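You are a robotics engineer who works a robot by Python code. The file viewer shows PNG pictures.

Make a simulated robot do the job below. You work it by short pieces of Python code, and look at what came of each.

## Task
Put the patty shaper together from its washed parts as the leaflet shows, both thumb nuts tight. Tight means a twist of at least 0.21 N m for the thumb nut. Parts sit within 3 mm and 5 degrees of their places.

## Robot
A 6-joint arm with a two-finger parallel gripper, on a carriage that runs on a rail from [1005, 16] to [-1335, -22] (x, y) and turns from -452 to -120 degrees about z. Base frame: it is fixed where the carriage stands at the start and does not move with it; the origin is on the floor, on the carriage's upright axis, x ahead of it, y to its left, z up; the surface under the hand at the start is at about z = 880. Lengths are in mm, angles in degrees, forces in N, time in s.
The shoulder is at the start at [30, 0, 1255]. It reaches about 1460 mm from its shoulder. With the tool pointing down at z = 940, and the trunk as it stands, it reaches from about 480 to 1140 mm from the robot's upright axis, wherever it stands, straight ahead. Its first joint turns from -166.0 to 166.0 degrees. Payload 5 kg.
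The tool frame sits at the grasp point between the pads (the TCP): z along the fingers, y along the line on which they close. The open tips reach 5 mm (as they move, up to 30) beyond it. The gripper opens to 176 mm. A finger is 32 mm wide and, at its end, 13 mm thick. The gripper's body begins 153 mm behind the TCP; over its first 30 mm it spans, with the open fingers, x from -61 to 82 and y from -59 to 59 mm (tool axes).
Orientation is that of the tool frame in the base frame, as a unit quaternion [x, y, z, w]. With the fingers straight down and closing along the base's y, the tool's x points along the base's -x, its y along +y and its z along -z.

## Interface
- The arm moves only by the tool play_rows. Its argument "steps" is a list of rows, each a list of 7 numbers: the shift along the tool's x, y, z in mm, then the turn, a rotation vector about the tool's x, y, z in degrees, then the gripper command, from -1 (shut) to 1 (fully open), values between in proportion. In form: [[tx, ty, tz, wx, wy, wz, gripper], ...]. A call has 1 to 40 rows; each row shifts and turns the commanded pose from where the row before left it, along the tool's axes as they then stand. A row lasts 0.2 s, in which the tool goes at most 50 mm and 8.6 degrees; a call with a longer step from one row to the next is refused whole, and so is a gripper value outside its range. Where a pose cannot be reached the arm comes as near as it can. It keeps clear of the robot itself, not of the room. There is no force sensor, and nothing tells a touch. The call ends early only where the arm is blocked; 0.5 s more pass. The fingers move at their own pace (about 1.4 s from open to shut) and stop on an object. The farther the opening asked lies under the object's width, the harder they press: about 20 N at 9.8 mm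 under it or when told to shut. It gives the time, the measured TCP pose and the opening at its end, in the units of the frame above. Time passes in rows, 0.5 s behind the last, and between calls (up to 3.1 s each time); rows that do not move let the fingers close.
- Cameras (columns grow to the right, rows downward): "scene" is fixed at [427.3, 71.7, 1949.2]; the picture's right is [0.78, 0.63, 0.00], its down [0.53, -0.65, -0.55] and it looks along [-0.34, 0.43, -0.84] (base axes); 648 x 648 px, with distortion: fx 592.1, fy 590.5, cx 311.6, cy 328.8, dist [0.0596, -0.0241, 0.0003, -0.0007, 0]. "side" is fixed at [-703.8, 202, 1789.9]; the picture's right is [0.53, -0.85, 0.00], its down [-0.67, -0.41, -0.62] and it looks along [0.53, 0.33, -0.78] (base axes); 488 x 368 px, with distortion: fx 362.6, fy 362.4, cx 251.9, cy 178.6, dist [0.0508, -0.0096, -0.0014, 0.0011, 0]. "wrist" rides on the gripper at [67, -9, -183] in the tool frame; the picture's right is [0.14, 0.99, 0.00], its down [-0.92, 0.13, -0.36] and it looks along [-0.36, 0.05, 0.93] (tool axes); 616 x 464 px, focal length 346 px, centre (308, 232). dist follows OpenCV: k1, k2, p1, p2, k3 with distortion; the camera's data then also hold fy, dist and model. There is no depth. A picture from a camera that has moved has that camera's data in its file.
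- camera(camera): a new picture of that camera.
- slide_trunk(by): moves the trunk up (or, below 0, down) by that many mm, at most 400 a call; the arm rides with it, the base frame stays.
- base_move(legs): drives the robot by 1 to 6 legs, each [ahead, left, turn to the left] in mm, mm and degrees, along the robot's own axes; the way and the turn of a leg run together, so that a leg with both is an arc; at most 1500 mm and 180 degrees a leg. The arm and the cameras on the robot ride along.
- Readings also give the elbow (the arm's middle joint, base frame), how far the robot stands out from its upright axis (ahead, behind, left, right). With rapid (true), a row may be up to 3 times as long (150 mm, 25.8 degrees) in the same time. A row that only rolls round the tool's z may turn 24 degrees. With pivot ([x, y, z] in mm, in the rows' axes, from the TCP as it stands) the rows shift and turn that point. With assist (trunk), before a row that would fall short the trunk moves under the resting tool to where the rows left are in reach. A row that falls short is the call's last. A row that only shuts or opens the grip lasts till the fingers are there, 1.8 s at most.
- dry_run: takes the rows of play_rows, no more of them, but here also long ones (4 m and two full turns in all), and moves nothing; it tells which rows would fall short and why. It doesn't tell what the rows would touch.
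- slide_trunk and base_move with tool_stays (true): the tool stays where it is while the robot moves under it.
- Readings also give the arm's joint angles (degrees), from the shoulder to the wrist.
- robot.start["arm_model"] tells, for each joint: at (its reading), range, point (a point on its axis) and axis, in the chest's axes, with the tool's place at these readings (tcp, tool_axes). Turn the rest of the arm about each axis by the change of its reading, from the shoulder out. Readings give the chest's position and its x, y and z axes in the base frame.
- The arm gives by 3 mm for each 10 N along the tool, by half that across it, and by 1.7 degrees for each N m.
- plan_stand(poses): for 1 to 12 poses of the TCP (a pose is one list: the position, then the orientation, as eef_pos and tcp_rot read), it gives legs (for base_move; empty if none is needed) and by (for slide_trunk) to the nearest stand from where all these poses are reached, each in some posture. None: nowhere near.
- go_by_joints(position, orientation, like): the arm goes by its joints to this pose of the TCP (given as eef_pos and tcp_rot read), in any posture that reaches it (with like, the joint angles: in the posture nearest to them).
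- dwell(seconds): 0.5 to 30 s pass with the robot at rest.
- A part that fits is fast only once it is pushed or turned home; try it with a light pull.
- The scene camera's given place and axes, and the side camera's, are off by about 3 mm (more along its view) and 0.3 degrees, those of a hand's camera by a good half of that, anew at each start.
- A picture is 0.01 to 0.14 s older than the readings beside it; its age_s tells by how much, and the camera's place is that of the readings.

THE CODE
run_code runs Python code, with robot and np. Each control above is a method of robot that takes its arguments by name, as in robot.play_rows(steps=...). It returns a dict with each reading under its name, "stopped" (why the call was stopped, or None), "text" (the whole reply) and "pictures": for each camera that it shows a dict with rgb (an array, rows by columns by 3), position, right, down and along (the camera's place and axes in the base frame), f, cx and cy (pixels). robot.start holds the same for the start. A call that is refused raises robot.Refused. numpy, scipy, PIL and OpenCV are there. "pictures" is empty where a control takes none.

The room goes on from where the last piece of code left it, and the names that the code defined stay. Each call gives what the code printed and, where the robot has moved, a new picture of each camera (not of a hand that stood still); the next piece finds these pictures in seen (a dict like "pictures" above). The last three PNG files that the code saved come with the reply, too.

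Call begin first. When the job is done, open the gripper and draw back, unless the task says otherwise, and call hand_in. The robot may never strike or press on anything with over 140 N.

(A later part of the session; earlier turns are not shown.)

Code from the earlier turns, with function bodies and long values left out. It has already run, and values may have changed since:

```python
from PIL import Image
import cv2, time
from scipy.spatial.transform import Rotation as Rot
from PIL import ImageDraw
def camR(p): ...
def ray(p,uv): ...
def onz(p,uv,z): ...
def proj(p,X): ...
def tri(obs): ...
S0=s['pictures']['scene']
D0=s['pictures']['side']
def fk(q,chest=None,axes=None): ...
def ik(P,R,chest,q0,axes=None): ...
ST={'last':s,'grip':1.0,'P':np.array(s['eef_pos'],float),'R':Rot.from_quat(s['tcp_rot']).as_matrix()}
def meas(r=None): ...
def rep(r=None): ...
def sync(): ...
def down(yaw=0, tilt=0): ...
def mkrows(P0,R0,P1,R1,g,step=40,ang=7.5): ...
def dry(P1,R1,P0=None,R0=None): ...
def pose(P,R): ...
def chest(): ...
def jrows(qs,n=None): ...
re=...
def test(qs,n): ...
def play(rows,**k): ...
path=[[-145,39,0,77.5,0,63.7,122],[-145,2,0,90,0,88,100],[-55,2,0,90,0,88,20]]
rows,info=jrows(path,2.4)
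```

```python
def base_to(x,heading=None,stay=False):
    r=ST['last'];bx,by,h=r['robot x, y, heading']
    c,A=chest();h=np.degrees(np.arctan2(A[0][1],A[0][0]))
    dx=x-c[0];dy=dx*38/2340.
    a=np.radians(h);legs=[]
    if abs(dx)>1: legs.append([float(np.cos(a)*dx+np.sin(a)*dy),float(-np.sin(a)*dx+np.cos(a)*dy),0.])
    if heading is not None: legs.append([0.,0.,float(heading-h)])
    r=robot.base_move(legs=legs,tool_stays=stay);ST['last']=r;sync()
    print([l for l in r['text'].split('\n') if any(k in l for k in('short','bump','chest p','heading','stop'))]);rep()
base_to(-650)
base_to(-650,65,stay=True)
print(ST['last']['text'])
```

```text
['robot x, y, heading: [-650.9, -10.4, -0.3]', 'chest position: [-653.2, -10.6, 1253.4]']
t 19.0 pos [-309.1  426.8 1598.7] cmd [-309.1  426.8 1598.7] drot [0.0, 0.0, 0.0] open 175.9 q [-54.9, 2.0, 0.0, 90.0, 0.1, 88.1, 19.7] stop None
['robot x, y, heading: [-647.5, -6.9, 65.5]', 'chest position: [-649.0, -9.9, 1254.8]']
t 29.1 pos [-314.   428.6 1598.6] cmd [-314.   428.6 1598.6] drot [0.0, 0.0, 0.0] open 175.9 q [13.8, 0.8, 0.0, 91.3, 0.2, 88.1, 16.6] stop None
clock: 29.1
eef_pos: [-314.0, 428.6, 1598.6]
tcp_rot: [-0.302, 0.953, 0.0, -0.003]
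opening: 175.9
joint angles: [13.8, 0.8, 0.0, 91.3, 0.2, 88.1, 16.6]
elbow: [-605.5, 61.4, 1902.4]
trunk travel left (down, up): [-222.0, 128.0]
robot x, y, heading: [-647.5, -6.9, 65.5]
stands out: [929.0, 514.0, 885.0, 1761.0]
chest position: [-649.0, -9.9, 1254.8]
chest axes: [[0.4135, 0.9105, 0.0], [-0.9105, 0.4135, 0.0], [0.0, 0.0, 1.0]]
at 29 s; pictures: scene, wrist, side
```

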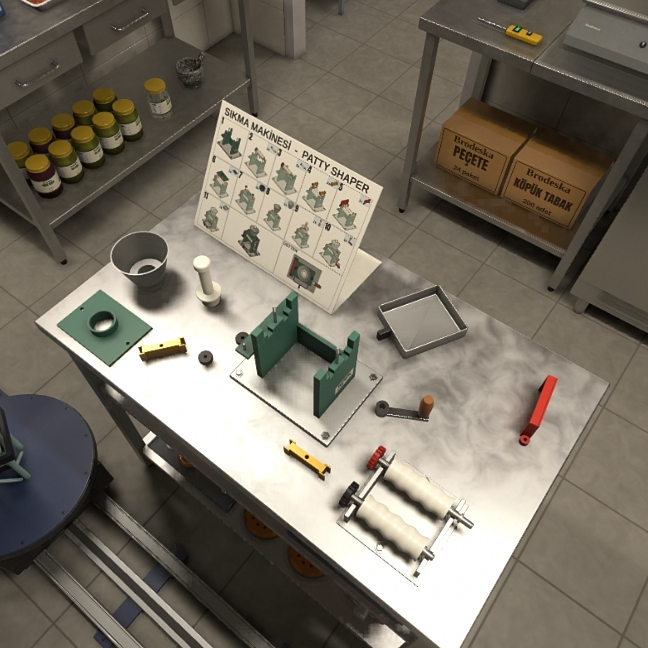

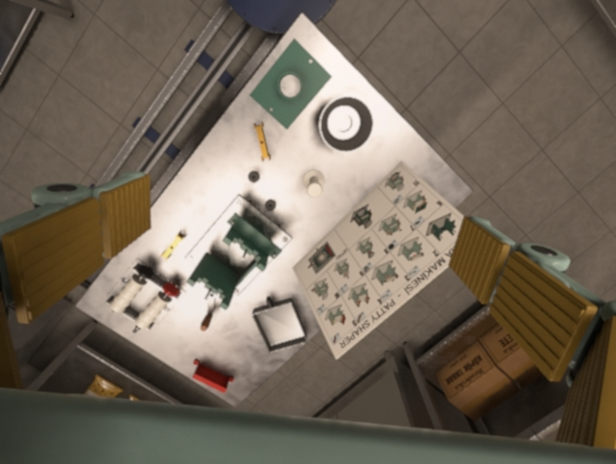

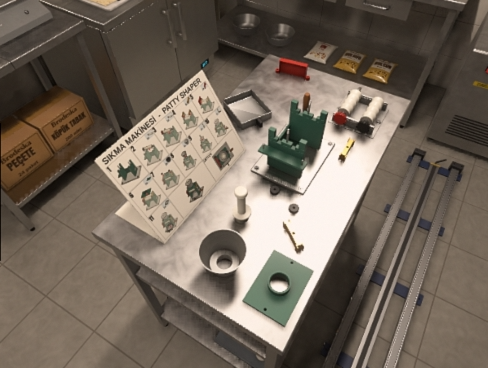

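```python
def goto(P,R=None,g=None,step=40,ang=7.5,hold=0,check=True,quiet=False):
    P=np.array(P,float);R=ST['R'] if R is None else R
    if g is not None: ST['grip']=float(g)
    rows=mkrows(ST['P'],ST['R'],P,R,ST['grip'],step,ang)+[[0,0,0,0,0,0,ST['grip']]]*hold
    if check and (np.linalg.norm(P-ST['P'])>30 or len(rows)>4):
        t=dry(P,R)
        if 'every row' not in t: raise RuntimeError('dry: '+t)
    ok=play(rows)
    if ok: ST['P'],ST['R']=P,R
    if not quiet or not ok: rep()
    if not ok: raise RuntimeError('move fell short')
    return ok
PIC={}
def snap(name,cam='wrist'):
    r=robot.camera(camera=cam);p=r['pictures'][cam];p=dict(p);p['tcp']=meas(r) if 'eef_pos' in r else meas();PIC[name]=p;return p
def rectify(p,O,U,V,w,h,sc):
    # plane picture: O top-left, U right, V down (unit vectors), w,h in mm
    uu,vv=np.meshgrid((np.arange(int(w*sc))+.5)/sc,(np.arange(int(h*sc))+.5)/sc)
    X=np.array(O,float)+uu[...,None]*np.array(U,float)+vv[...,None]*np.array(V,float)
    Xc=(X-p['position'])@camR(p).T;x=Xc[...,0]/Xc[...,2];y=Xc[...,1]/Xc[...,2]
    if 'dist' in p:
        k1,k2,p1,p2,k3=p['dist'];r2=x*x+y*y;f=1+k1*r2+k2*r2*r2+k3*r2**3
        x,y=x*f+2*p1*x*y+p2*(r2+2*x*x),y*f+p1*(r2+2*y*y)+2*p2*x*y
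    mx=(x*p['f']+p['cx']).astype(np.float32);my=(y*p.get('fy',p['f'])+p['cy']).astype(np.float32)
    return cv2.remap(p['rgb'],mx,my,cv2.INTER_CUBIC)
nL=np.array([0,-.892,.452]);vL=np.array([0,.452,.892])
def LP(x,v): return np.array([x,675,880])+vL*v
goto([-330,600,1300],down(90,20))
for i,x in enumerate([-335,-211,-90]):
    goto(LP(x,200)+45*nL,down(90,42),hold=1)
    p=snap('L%d'%i)
    im=rectify(p,LP(x-110,305),[1,0,0],-vL,220,220,6)
    Image.fromarray(im).save('L%d.png'%i)
```

```text
t 31.4 pos [-327.7  602.  1298.8] cmd [-330.  600. 1300.] drot [0.03, 0.17, -0.05] open 175.9 q [9.0, 11.6, 0.0, 118.7, 19.5, 34.5, -47.9] stop None
t 33.9 pos [-337.   725.7 1076.2] cmd [-335.   725.3 1078.7] drot [-0.05, 0.15, 0.06] open 175.5 q [7.4, 34.3, 0.0, 130.2, 134.6, 29.9, -163.4] stop None
t 35.3 pos [-211.2  724.4 1077.4] cmd [-211.   725.3 1078.7] drot [0.02, 0.23, 0.09] open 175.5 q [17.0, 37.3, 0.0, 120.8, 112.9, 29.0, -148.9] stop None
t 36.7 pos [ -89.5  725.4 1077.5] cmd [ -90.   725.3 1078.7] drot [0.02, 0.23, 0.09] open 175.5 q [24.1, 41.4, 0.0, 109.3, 92.5, 30.3, -132.9] stop None
at 37 s; pictures: scene, wrist, side, L0.png, L1.png, L2.png
```

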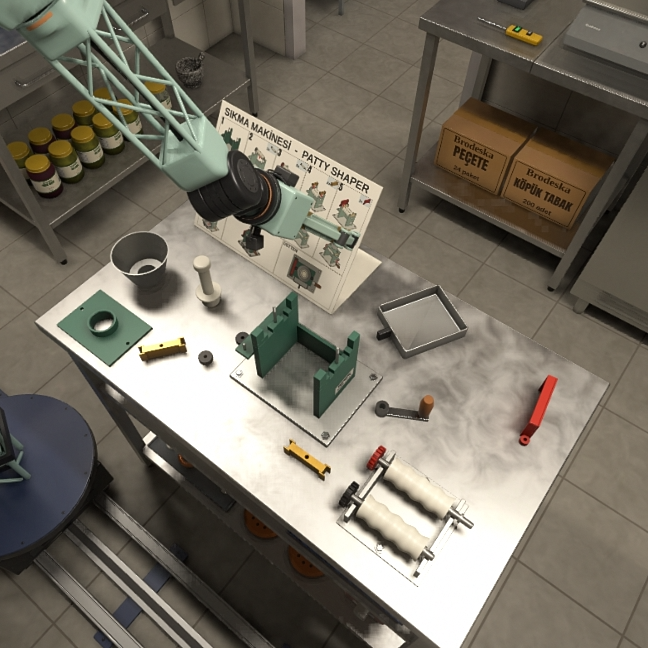

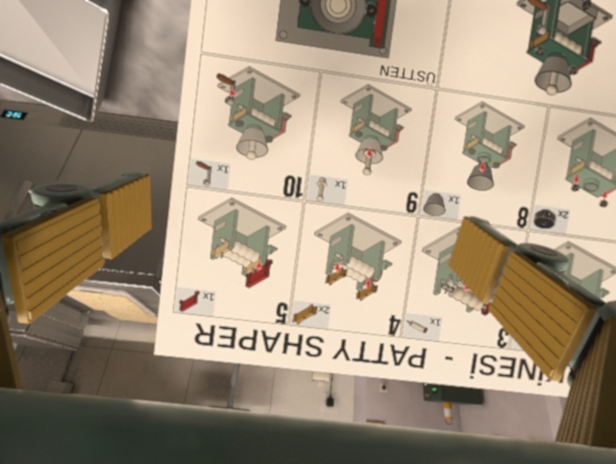

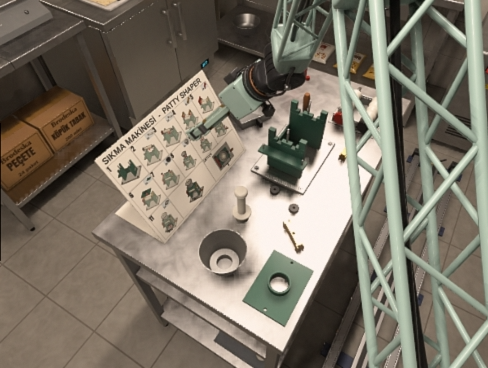

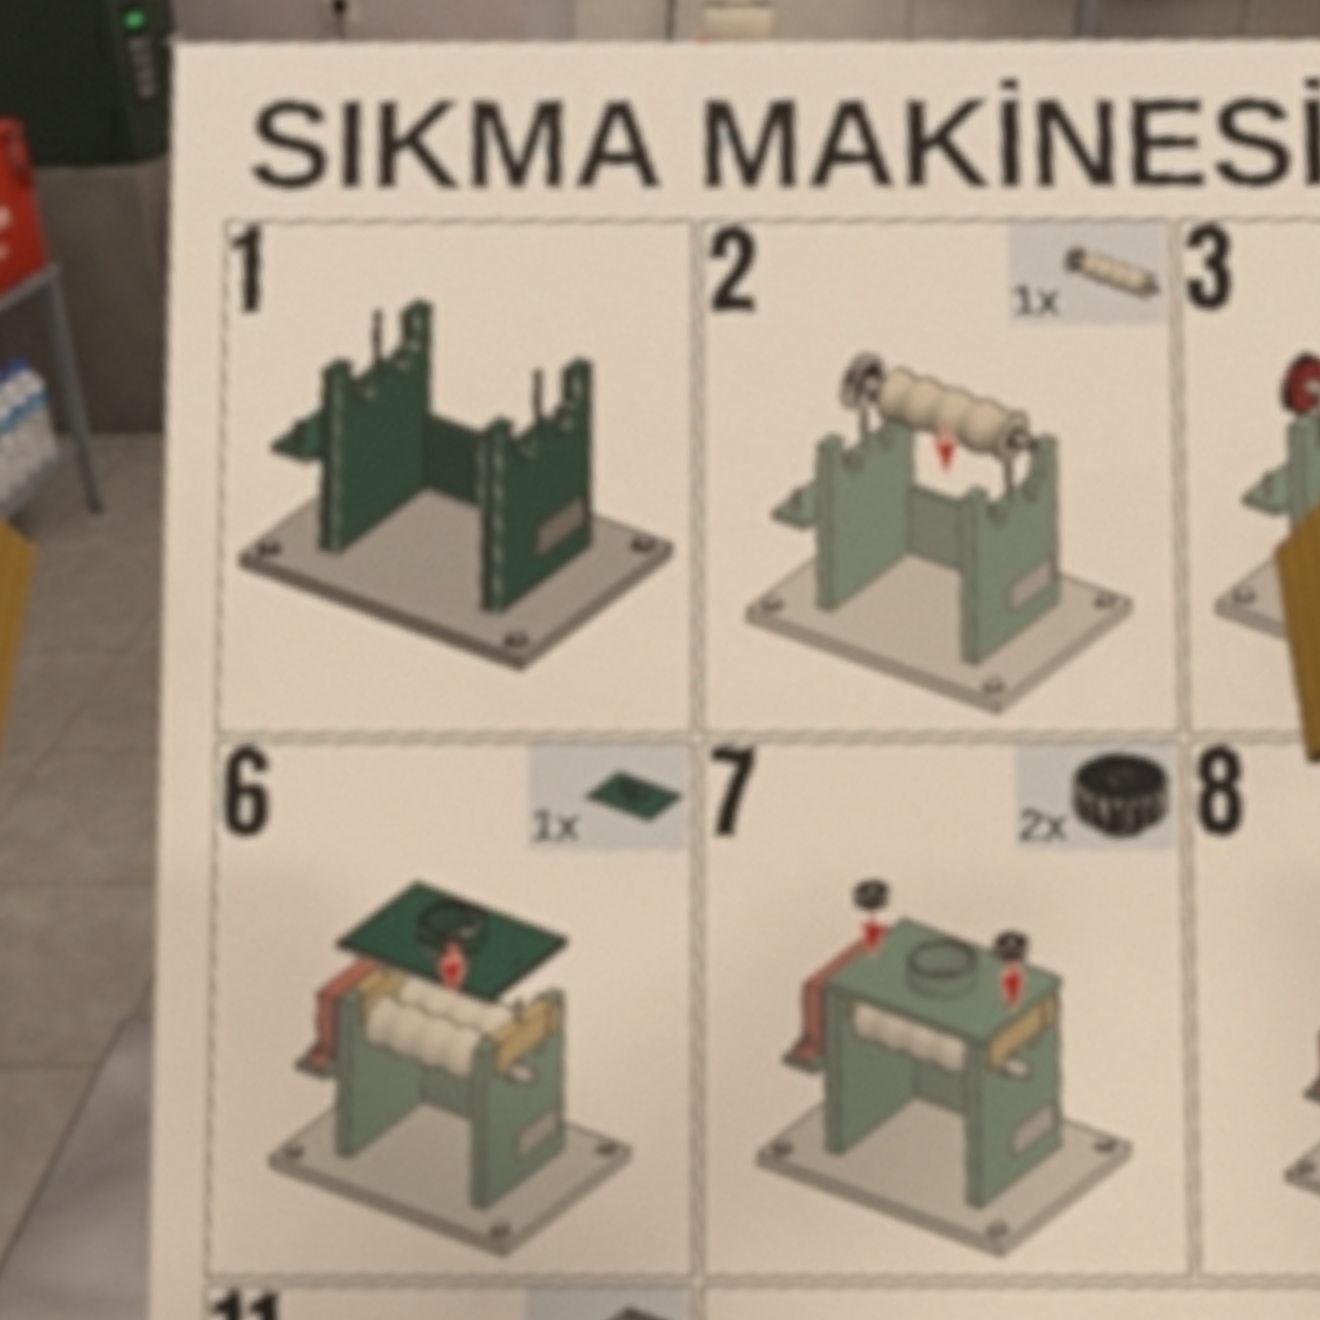

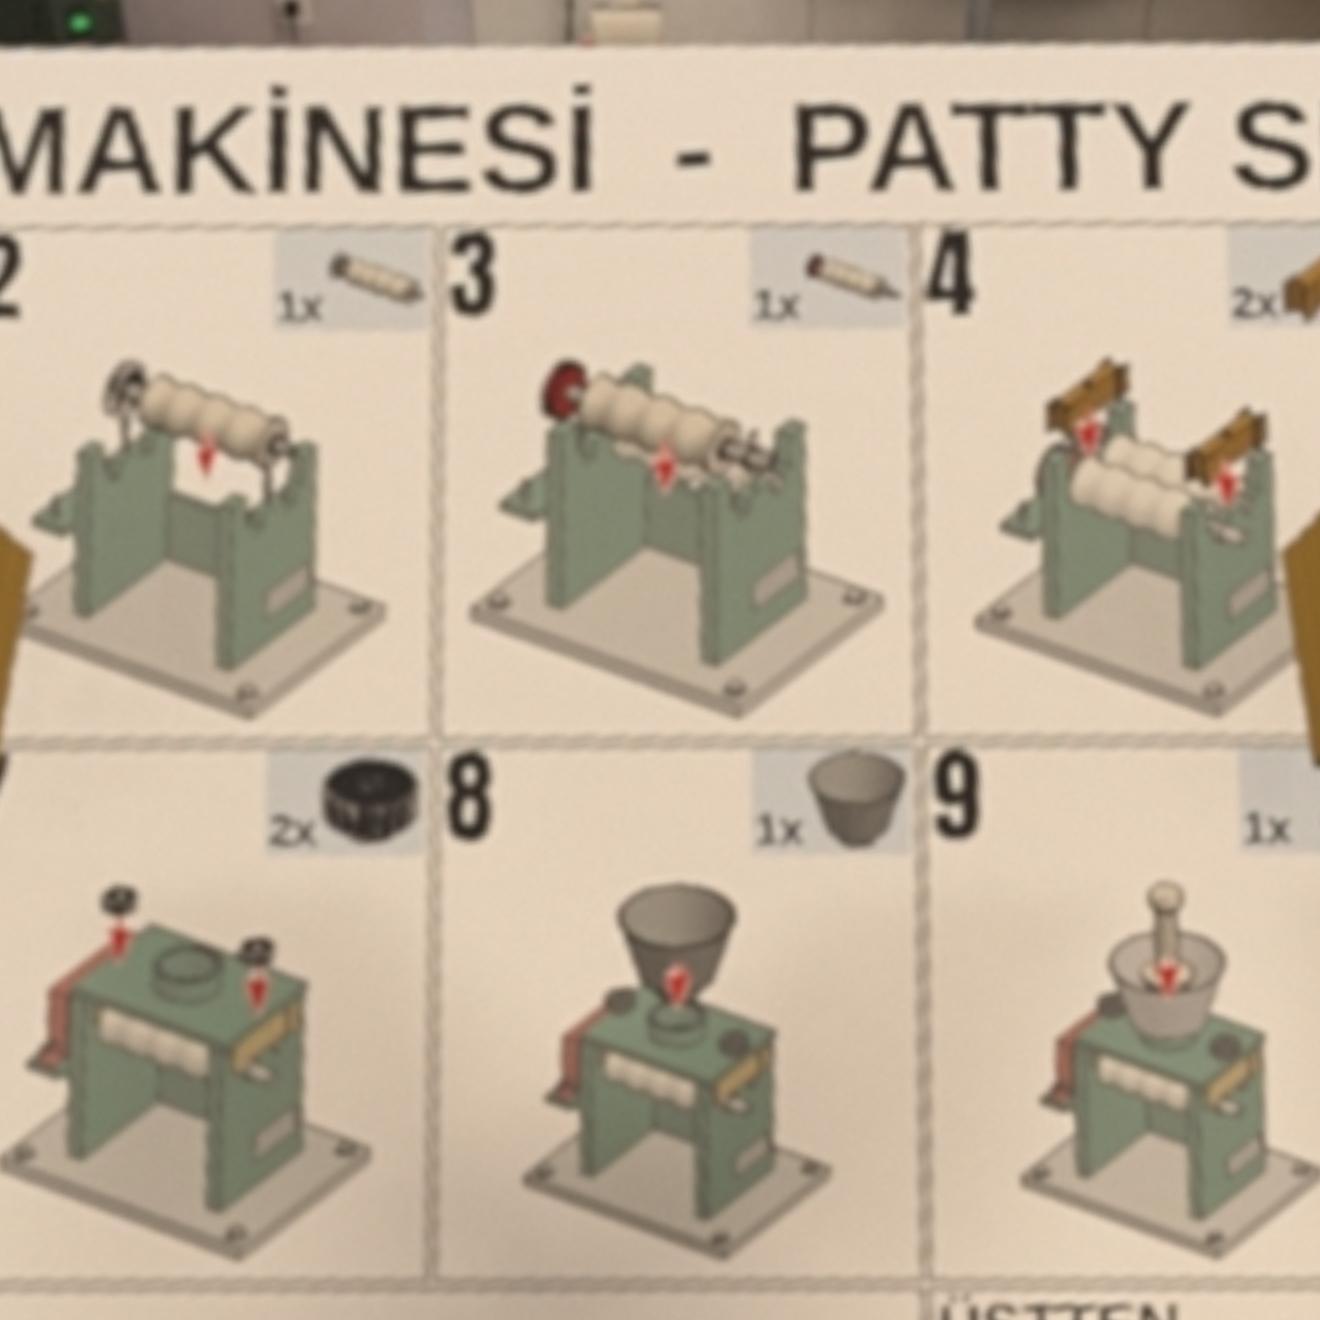

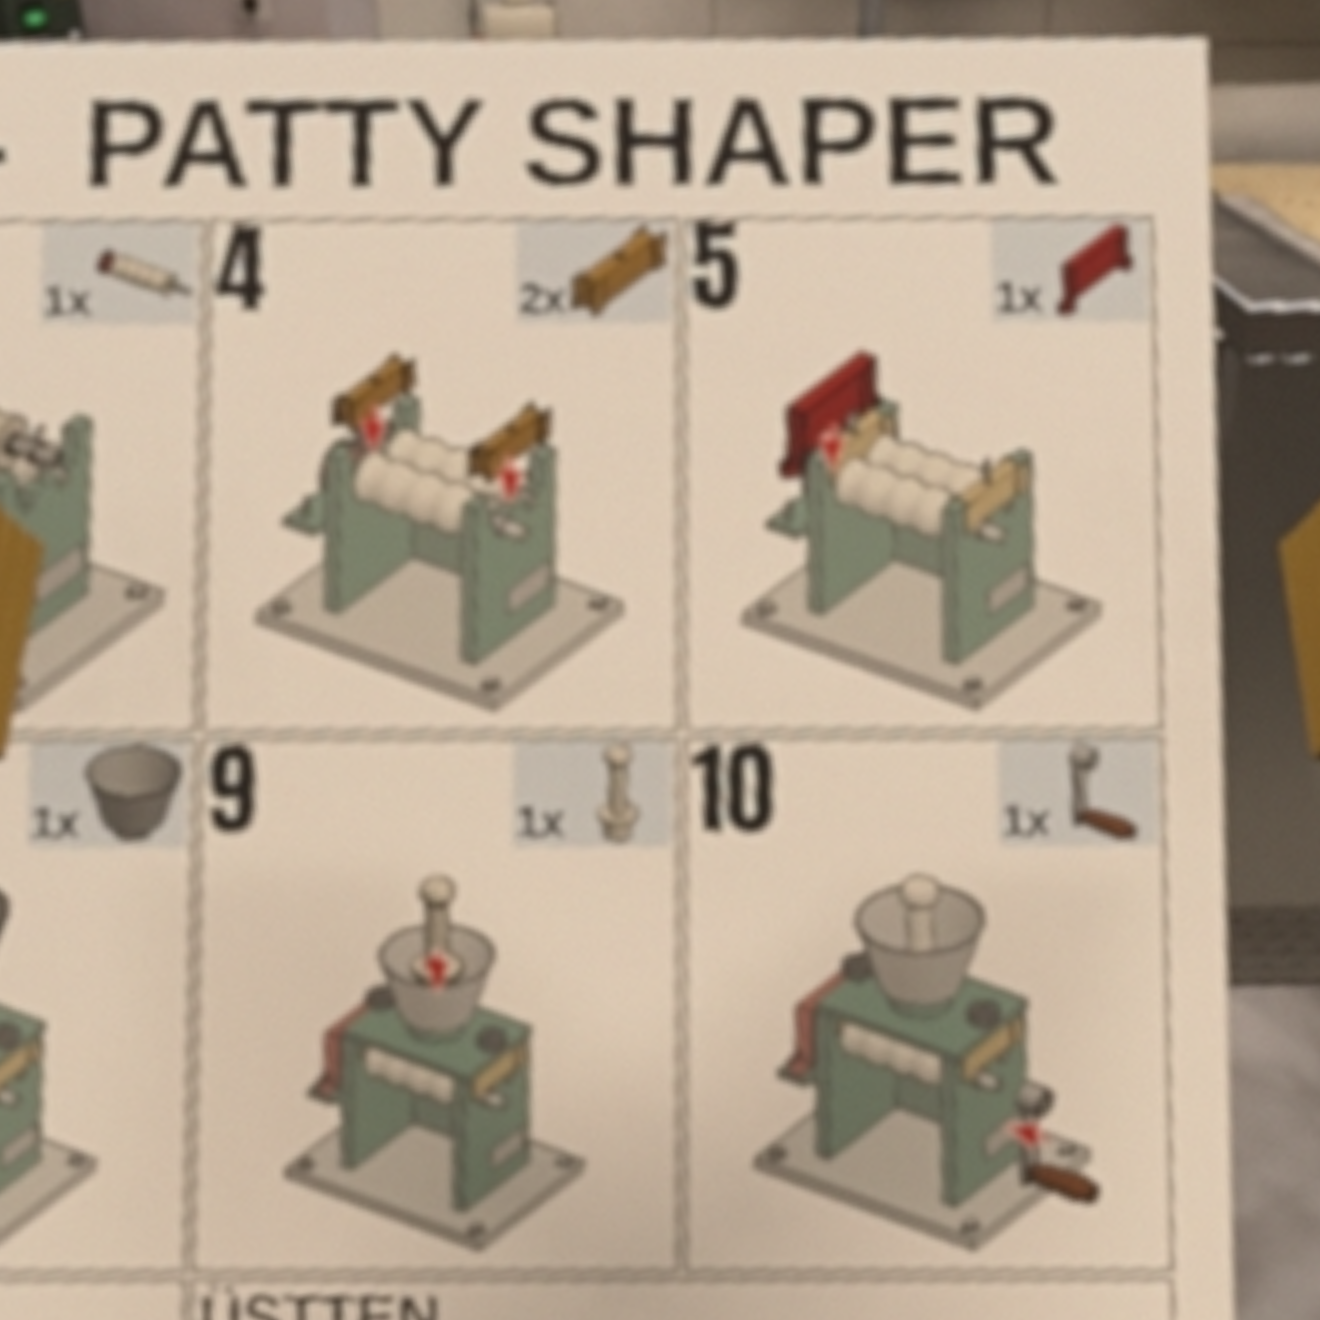

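```python
for i,x in enumerate([-90,-230,-350]):
    goto(LP(x,100)+50*nL,down(90,27),hold=1)
    p=snap('M%d'%i)
    im=rectify(p,LP(x-90,115),[1,0,0],-vL,180,120,8)
    Image.fromarray(im).save('L%d.png'%i)
goto([-330,600,1200],down(90,15))
```

```text
t 38.0 pos [-91.5 675.2 992.7] cmd [-90.  675.6 991.8] drot [-0.01, 0.02, -0.08] open 176.2 q [22.8, 44.7, 0.0, 107.9, 68.0, 21.1, -110.4] stop None
t 39.4 pos [-228.9  676.1  991.7] cmd [-230.   675.6  991.8] drot [-0.09, -0.22, -0.14] open 176.2 q [14.3, 40.6, 0.0, 120.6, 100.1, 16.6, -136.0] stop None
t 40.5 pos [-348.7  678.2  991.2] cmd [-350.   675.6  991.8] drot [-0.09, -0.38, -0.17] open 175.7 q [4.9, 38.2, 0.0, 129.0, 131.2, 16.8, -159.1] stop None
t 42.9 pos [-329.2  601.2 1201.3] cmd [-330.  600. 1200.] drot [0.12, -0.13, -0.26] open 175.7 q [7.3, 18.6, 0.0, 121.8, 16.9, 27.6, -45.7] stop None
at 43 s; pictures: scene, wrist, side, L0.png, L1.png, L2.png
```

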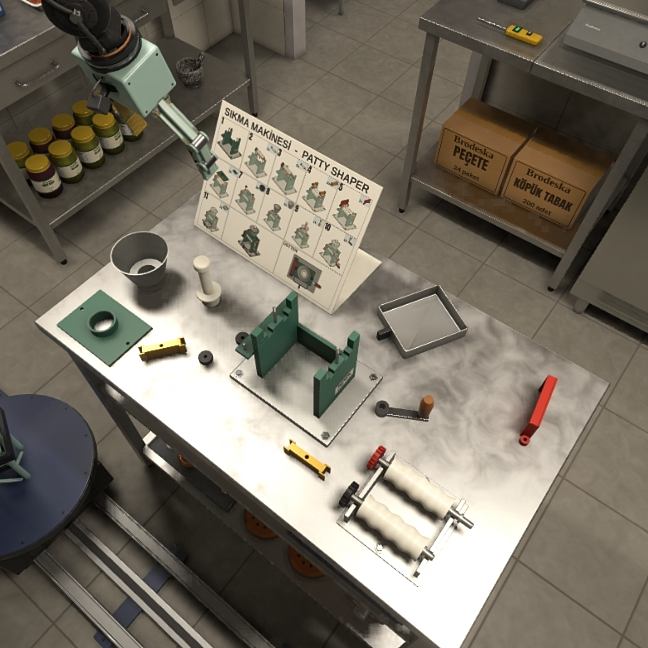

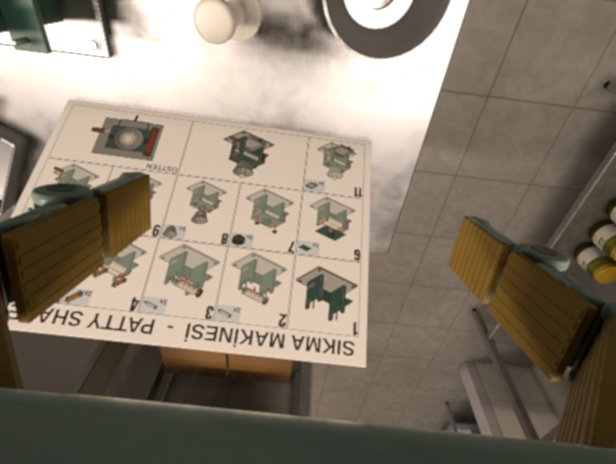

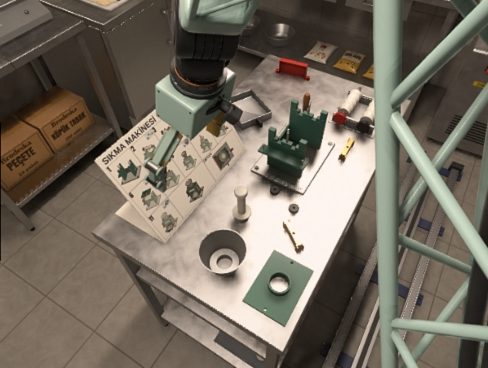

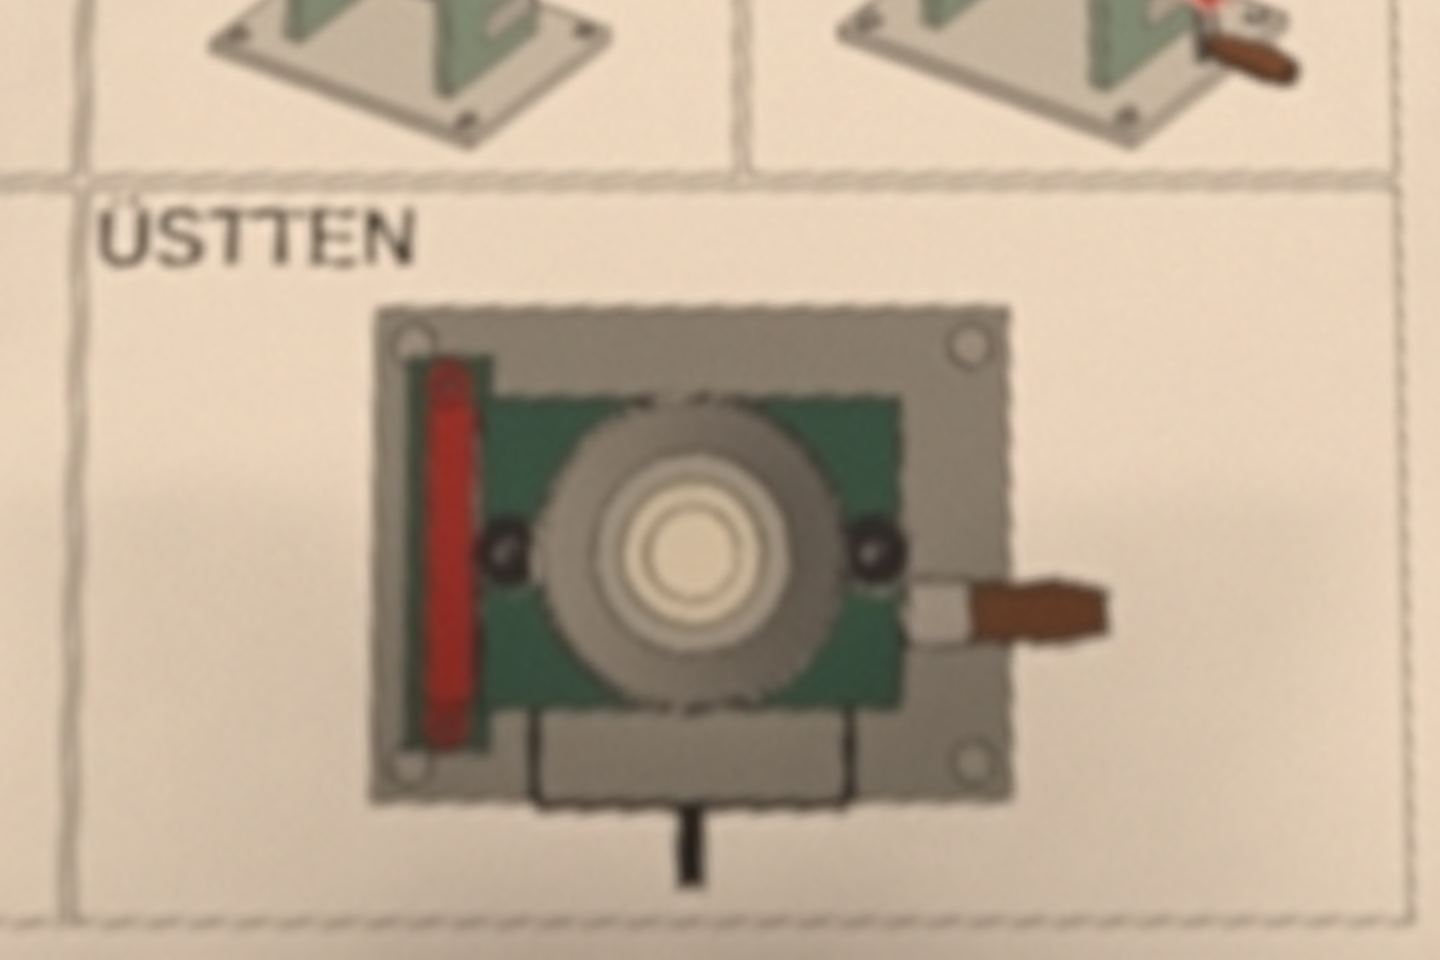

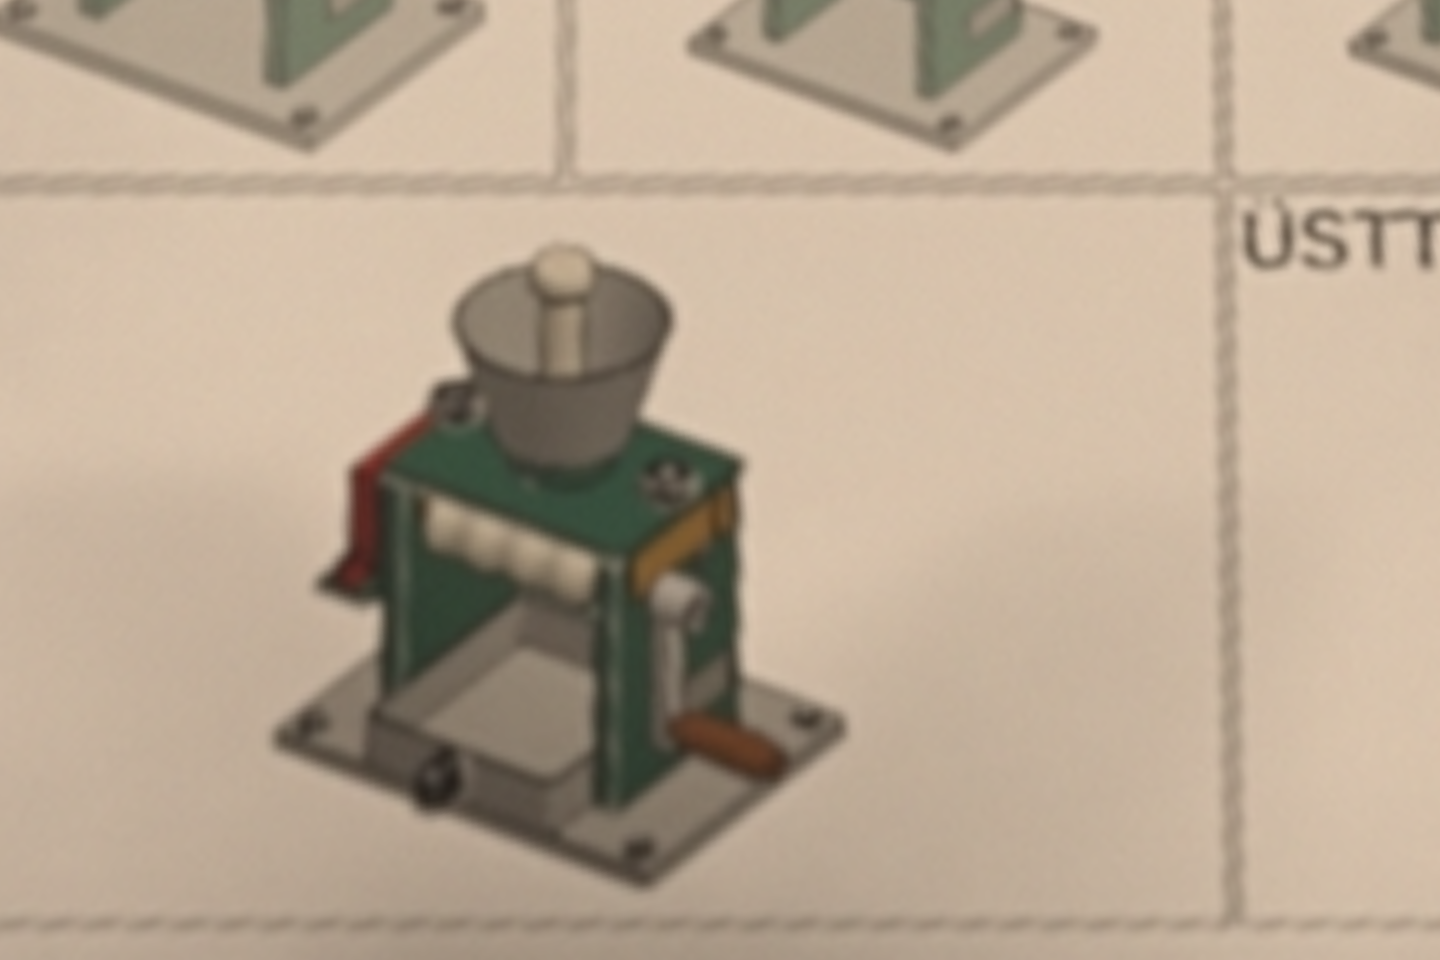

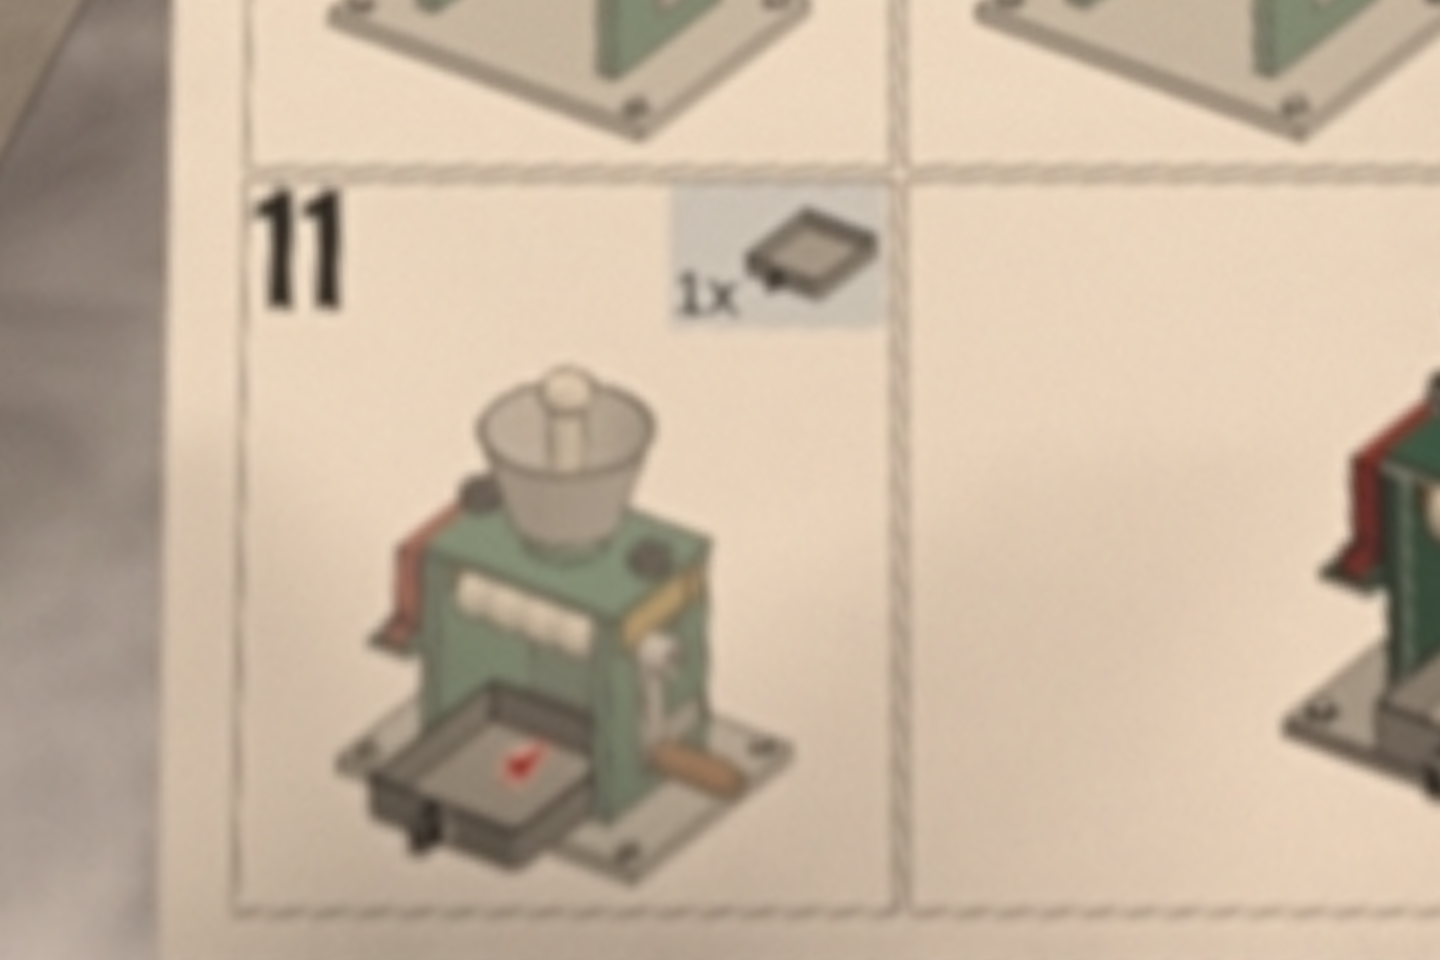

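```python
goto([-260,520,1250],down(45,0))
base_to(-370)
goto([57,520,1120],down(0,0),hold=2);snap('F0')
Image.fromarray(PIC['F0']['rgb']).resize((1232,928),Image.LANCZOS).save('a.png')
goto([57,520,1120],down(90,0),hold=2);snap('F1')
Image.fromarray(PIC['F1']['rgb']).resize((1232,928),Image.LANCZOS).save('b.png')
goto([57,520,1120],down(180,0),hold=2);snap('F2')
Image.fromarray(PIC['F2']['rgb']).resize((1232,928),Image.LANCZOS).save('c.png')
for k in ('F0','F1','F2'):
    p=PIC[k];P,R=p['tcp'];print(np.round(R.T@(p['position']-P),2).tolist(),np.round((camR(p)@R),4).tolist(),p['age_s'])
```

```text
t 44.8 pos [-258.9  520.9 1250.4] cmd [-260.  520. 1250.] drot [-0.04, 0.11, -0.33] open 175.7 q [12.6, 18.2, 0.0, 112.8, 0.2, 49.1, 8.1] stop None
['robot x, y, heading: [-371.5, -6.9, 66.1]', 'chest position: [-373.0, -6.0, 1255.1]']
t 47.0 pos [  15.   528.1 1250.7] cmd [  15.   528.1 1250.7] drot [0.0, 0.0, 0.0] open 175.7 q [12.5, 18.1, 0.0, 113.0, 0.2, 48.7, 8.1] stop None
t 49.2 pos [  58.   520.4 1118.5] cmd [  57.  520. 1120.] drot [0.0, 0.23, 0.0] open 175.7 q [15.9, 27.7, 0.0, 116.8, 0.3, 35.6, 49.7] stop None
t 52.4 pos [  57.9  520.  1118.2] cmd [  57.  520. 1120.] drot [-0.08, 0.08, 0.08] open 175.7 q [15.8, 27.7, 0.0, 117.0, 0.0, 35.5, -40.0] stop None
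t 55.3 pos [  58.   520.  1118.4] cmd [  57.  520. 1120.] drot [0.0, 0.11, 0.23] open 175.7 q [15.9, 27.7, 0.0, 117.0, 0.2, 35.5, -130.5] stop None
[66.04, -9.1, -184.44] [[0.1409, 0.9901, -0.0009], [-0.9235, 0.1311, -0.3607], [-0.3569, 0.0517, 0.9327]] 0.035
[66.77, -9.55, -184.42] [[0.1377, 0.9904, -0.0006], [-0.9241, 0.1282, -0.3601], [-0.3566, 0.0502, 0.933]] 0.024
[67.67, -8.93, -183.14] [[0.1408, 0.9901, -0.0008], [-0.9226, 0.131, -0.363], [-0.3592, 0.0518, 0.9317]] 0.047
at 55 s; pictures: scene, wrist, side, a.png, b.png, c.png
```

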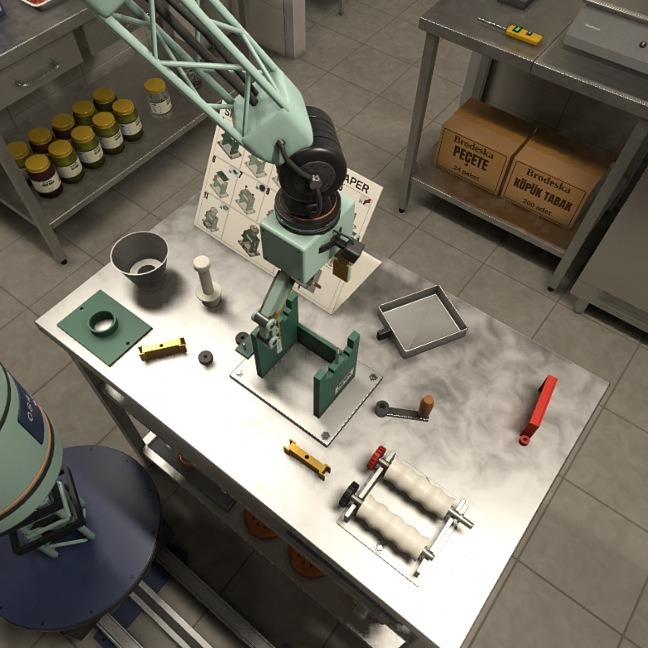

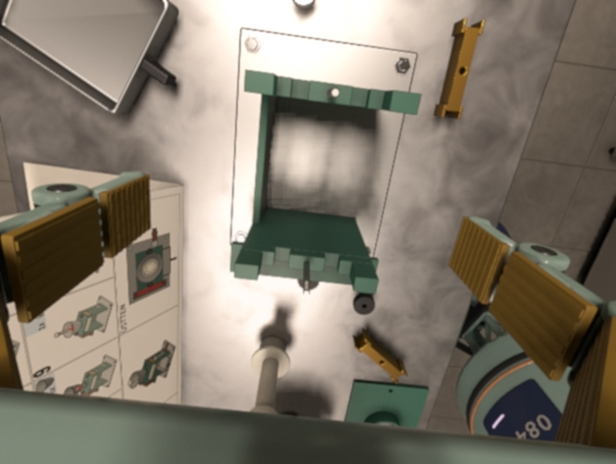

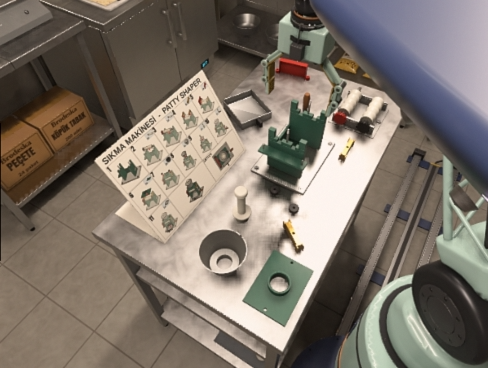

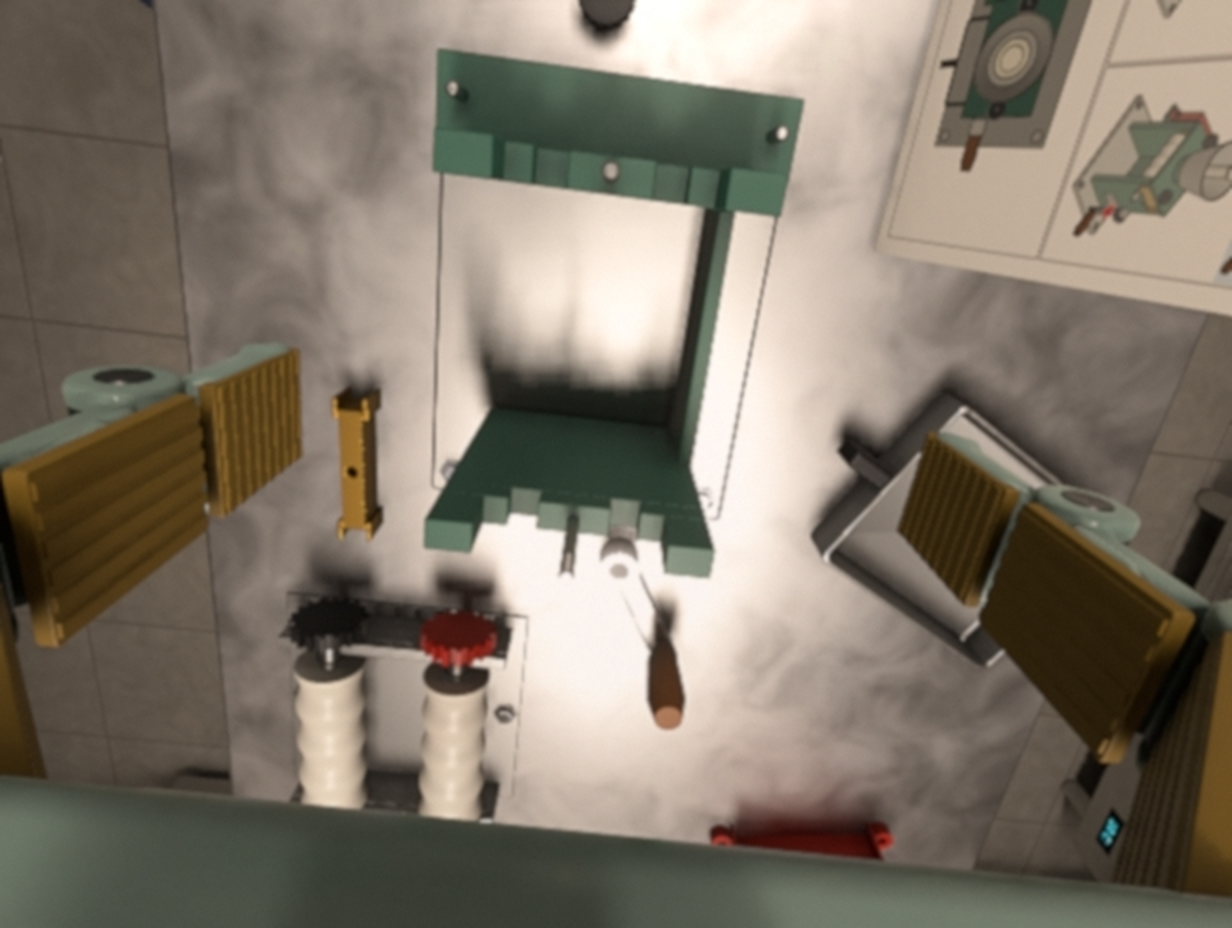

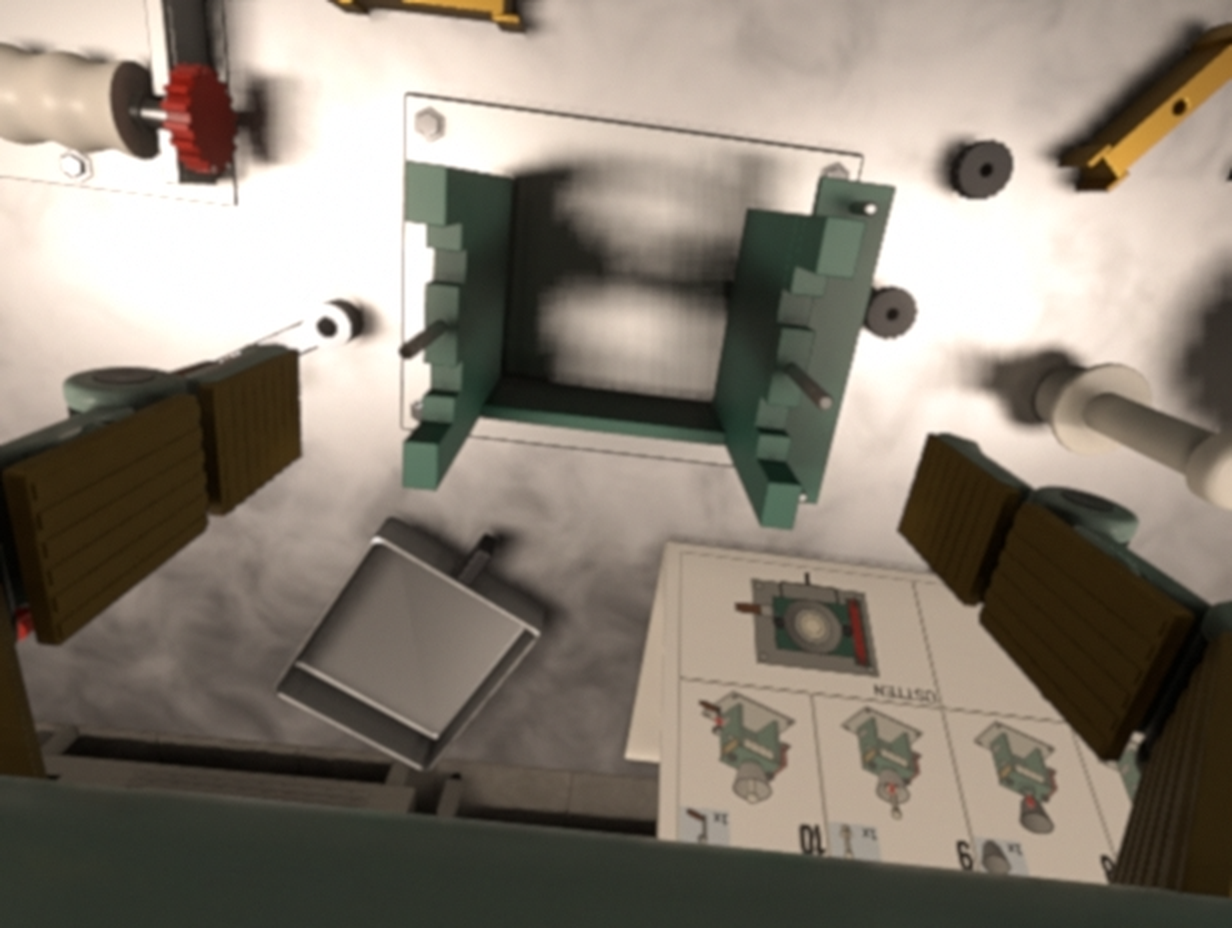

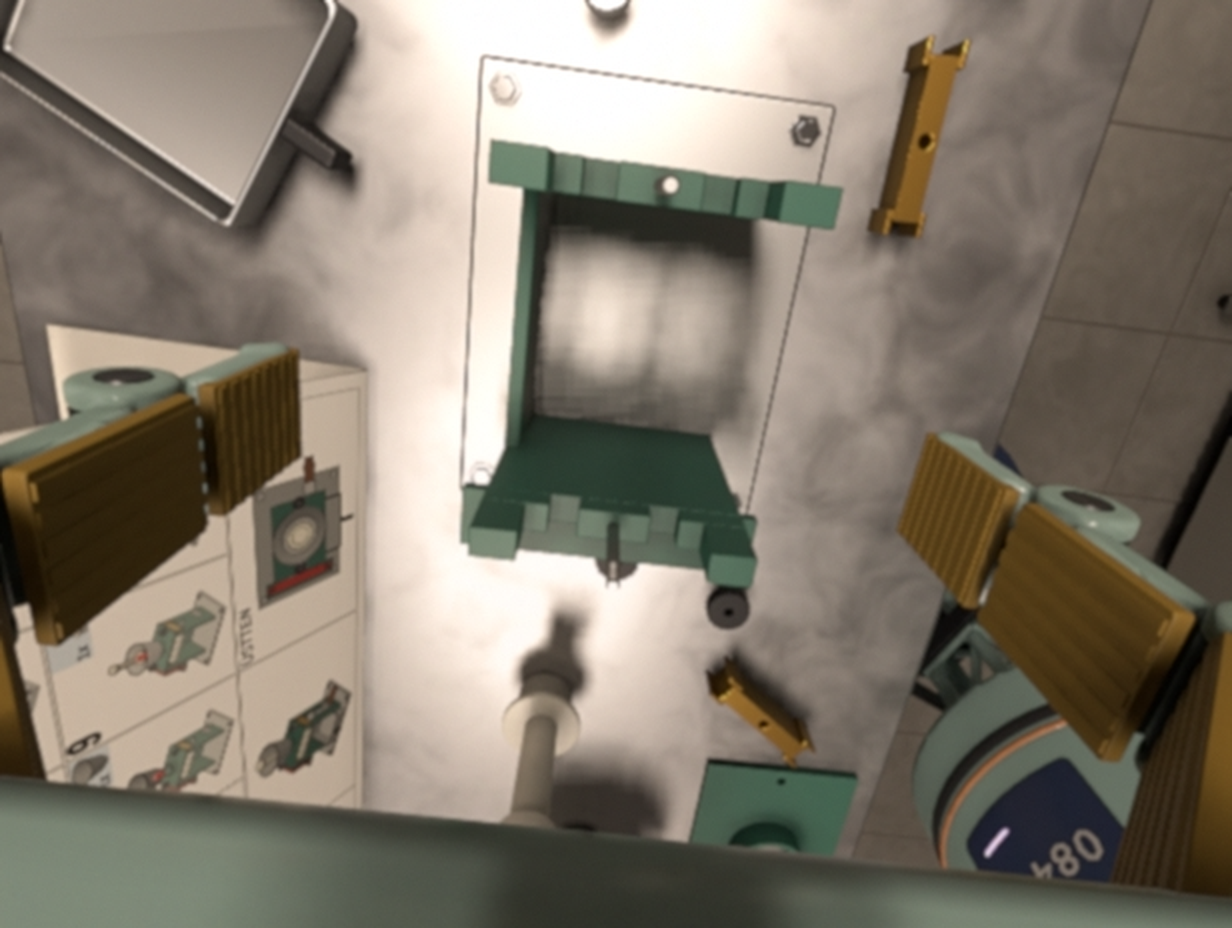

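```python
F0,F1,F2=PIC['F0'],PIC['F1'],PIC['F2']
def T2(name,**k):
    X,res=tri([(PIC[n],np.array(v)/2.) for n,v in k.items()]);print(name,X,[r.tolist() for r in res]);return X
T2('LF xmin ymin',F0=(436,128),F2=(752,587),F1=(863,221))
T2('LF xmax ymin',F0=(433,171),F2=(756,558),F1=(824,216))
T2('LF xmax y+',F0=(492,178),F2=(709,553),F1=(816,272))
T2('LB xmin ymax',F0=(786,175),F2=(468,555),F1=(793,528))
T2('LB xmax y-',F0=(725,209),F2=(518,531),F1=(767,481))
T2('RF xmax ymin',F0=(425,547),F2=(842,187),F1=(407,162))
T2('RF xmin ymin',F0=(427,519),F2=(835,229),F1=(447,166))
T2('RB xmax ymax',F0=(710,576),F2=(492,141),F1=(403,486))
T2('RB xmin y-',F0=(667,545),F2=(546,189),F1=(438,446))
T2('studL',F0=(611,171),F1=(824,402),F2=(613,582))
T2('studR',F0=(566,573),F1=(406,351),F2=(670,185))
T2('pinF',F0=(453,89),F1=(870,209))
T2('pinB',F0=(781,133),F1=(803,498))
T2('ledge xmin ymin',F0=(439,49),F1=(894,186))
T2('ledge xmin ymax',F0=(803,100),F1=(818,503))
T2('base xmax ymin',F0=(433,486),F1=(406,94),F2=(834,106))
T2('base xmax ymax',F0=(718,518),F1=(402,428),F2=(483,57))
T2('nut1',F1=(986,170),F2=(729,611))
T2('cap1 hole',F0=(352,471),F2=(927,141))
T2('cap2 hole',F1=(1180,106),F2=(764,726))
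T2('crank hub',F0=(620,570),F1=(327,327))
def zoom(p,box,sc,name,gain=1.0,gamma=1.0,draw=None):
    a=p['rgb'].astype(np.float32)/255
    a=np.clip(a*gain,0,1)**gamma
    im=Image.fromarray((a*255).astype(np.uint8)).crop(box).resize(((box[2]-box[0])*sc,(box[3]-box[1])*sc),Image.BICUBIC)
    if draw:
        d=ImageDraw.Draw(im)
        for pts,col in draw:
            uv=(proj(p,pts)-box[:2])*sc
            if len(uv)==1: d.ellipse([uv[0,0]-2,uv[0,1]-2,uv[0,0]+2,uv[0,1]+2],outline=col)
            else: d.line([tuple(x) for x in uv],fill=col,width=1)
    if name: im.save(name)
    return im
zoom(F0,(200,230,370,300),8,'a.png',gamma=.8)
zoom(F1,(190,70,460,275),5,'b.png',gamma=.8)
zoom(F2,(220,230,390,300),8,'c.png',gamma=.8)
```

```text
LF xmin ymin [ -20.7  448.7 1044.7] [[0.4, 0.7], [0.1, -0.3], [1.1, -0.1]]
LF xmax ymin [  -7.1  449.  1043.6] [[1.6, 0.8], [1.1, -0.3], [1.3, -0.2]]
LF xmax y+ [  -8.4  468.7 1042.5] [[1.0, -0.3], [1.2, -0.1], [-0.1, 0.5]]
LB xmin ymax [ -23.3  569.6 1044.2] [[1.2, 0.3], [0.6, 0.1], [0.1, -0.4]]
LB xmax y- [  -9.   550.5 1043.7] [[0.4, 0.9], [-0.1, -0.3], [1.1, -0.4]]
RF xmax ymin [ 139.3  451.9 1043.8] [[0.5, 0.4], [0.4, -0.2], [0.7, -0.2]]
RF xmin ymin [ 125.6  451.6 1044.8] [[-0.5, 0.2], [-0.4, -0.3], [0.5, 0.2]]
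RB xmax ymax [ 136.4  572.9 1044.1] [[0.2, 0.8], [-0.1, -0.7], [1.3, -0.3]]
RB xmin y- [ 123.6  552.8 1045.4] [[1.1, 0.8], [0.4, 0.2], [0.5, -0.9]]
studL [ -15.2  509.6 1065.4] [[1.0, 0.5], [0.1, -0.9], [0.0, 0.4]]
studR [ 131.2  512.1 1065.4] [[0.7, 0.8], [1.5, -0.2], [0.7, -0.7]]
pinF [-38.3 442.9 996.1] [[0.3, 0.3], [0.3, -0.3]]
pinB [-40.8 573.8 998.5] [[0.4, 0.5], [0.4, -0.4]]
ledge xmin ymin [-54.5 431.1 972.6] [[0.5, 0.5], [0.5, -0.4]]
ledge xmin ymax [-57.  584.5 976. ] [[0.3, 0.3], [0.2, -0.2]]
base xmax ymin [187.4 416.6 875.7] [[0.4, 0.3], [0.6, -0.2], [0.4, -0.2]]
base xmax ymax [182.7 608.8 879.1] [[0.1, 0.4], [0.8, -0.2], [-0.0, -0.5]]
nut1 [-135.4  410.2  883.1] [[-0.3, -0.2], [-0.2, 0.2]]
cap1 hole [175.4 368.8 894.7] [[-0.2, 0.0], [-0.2, -0.0]]
cap2 hole [-220.6  367.7  896. ] [[0.1, 0.1], [0.1, -0.1]]
crank hub [227.8 548.6 885.5] [[0.3, 0.4], [0.4, -0.4]]
at 55 s; pictures: a.png, b.png, c.png
```

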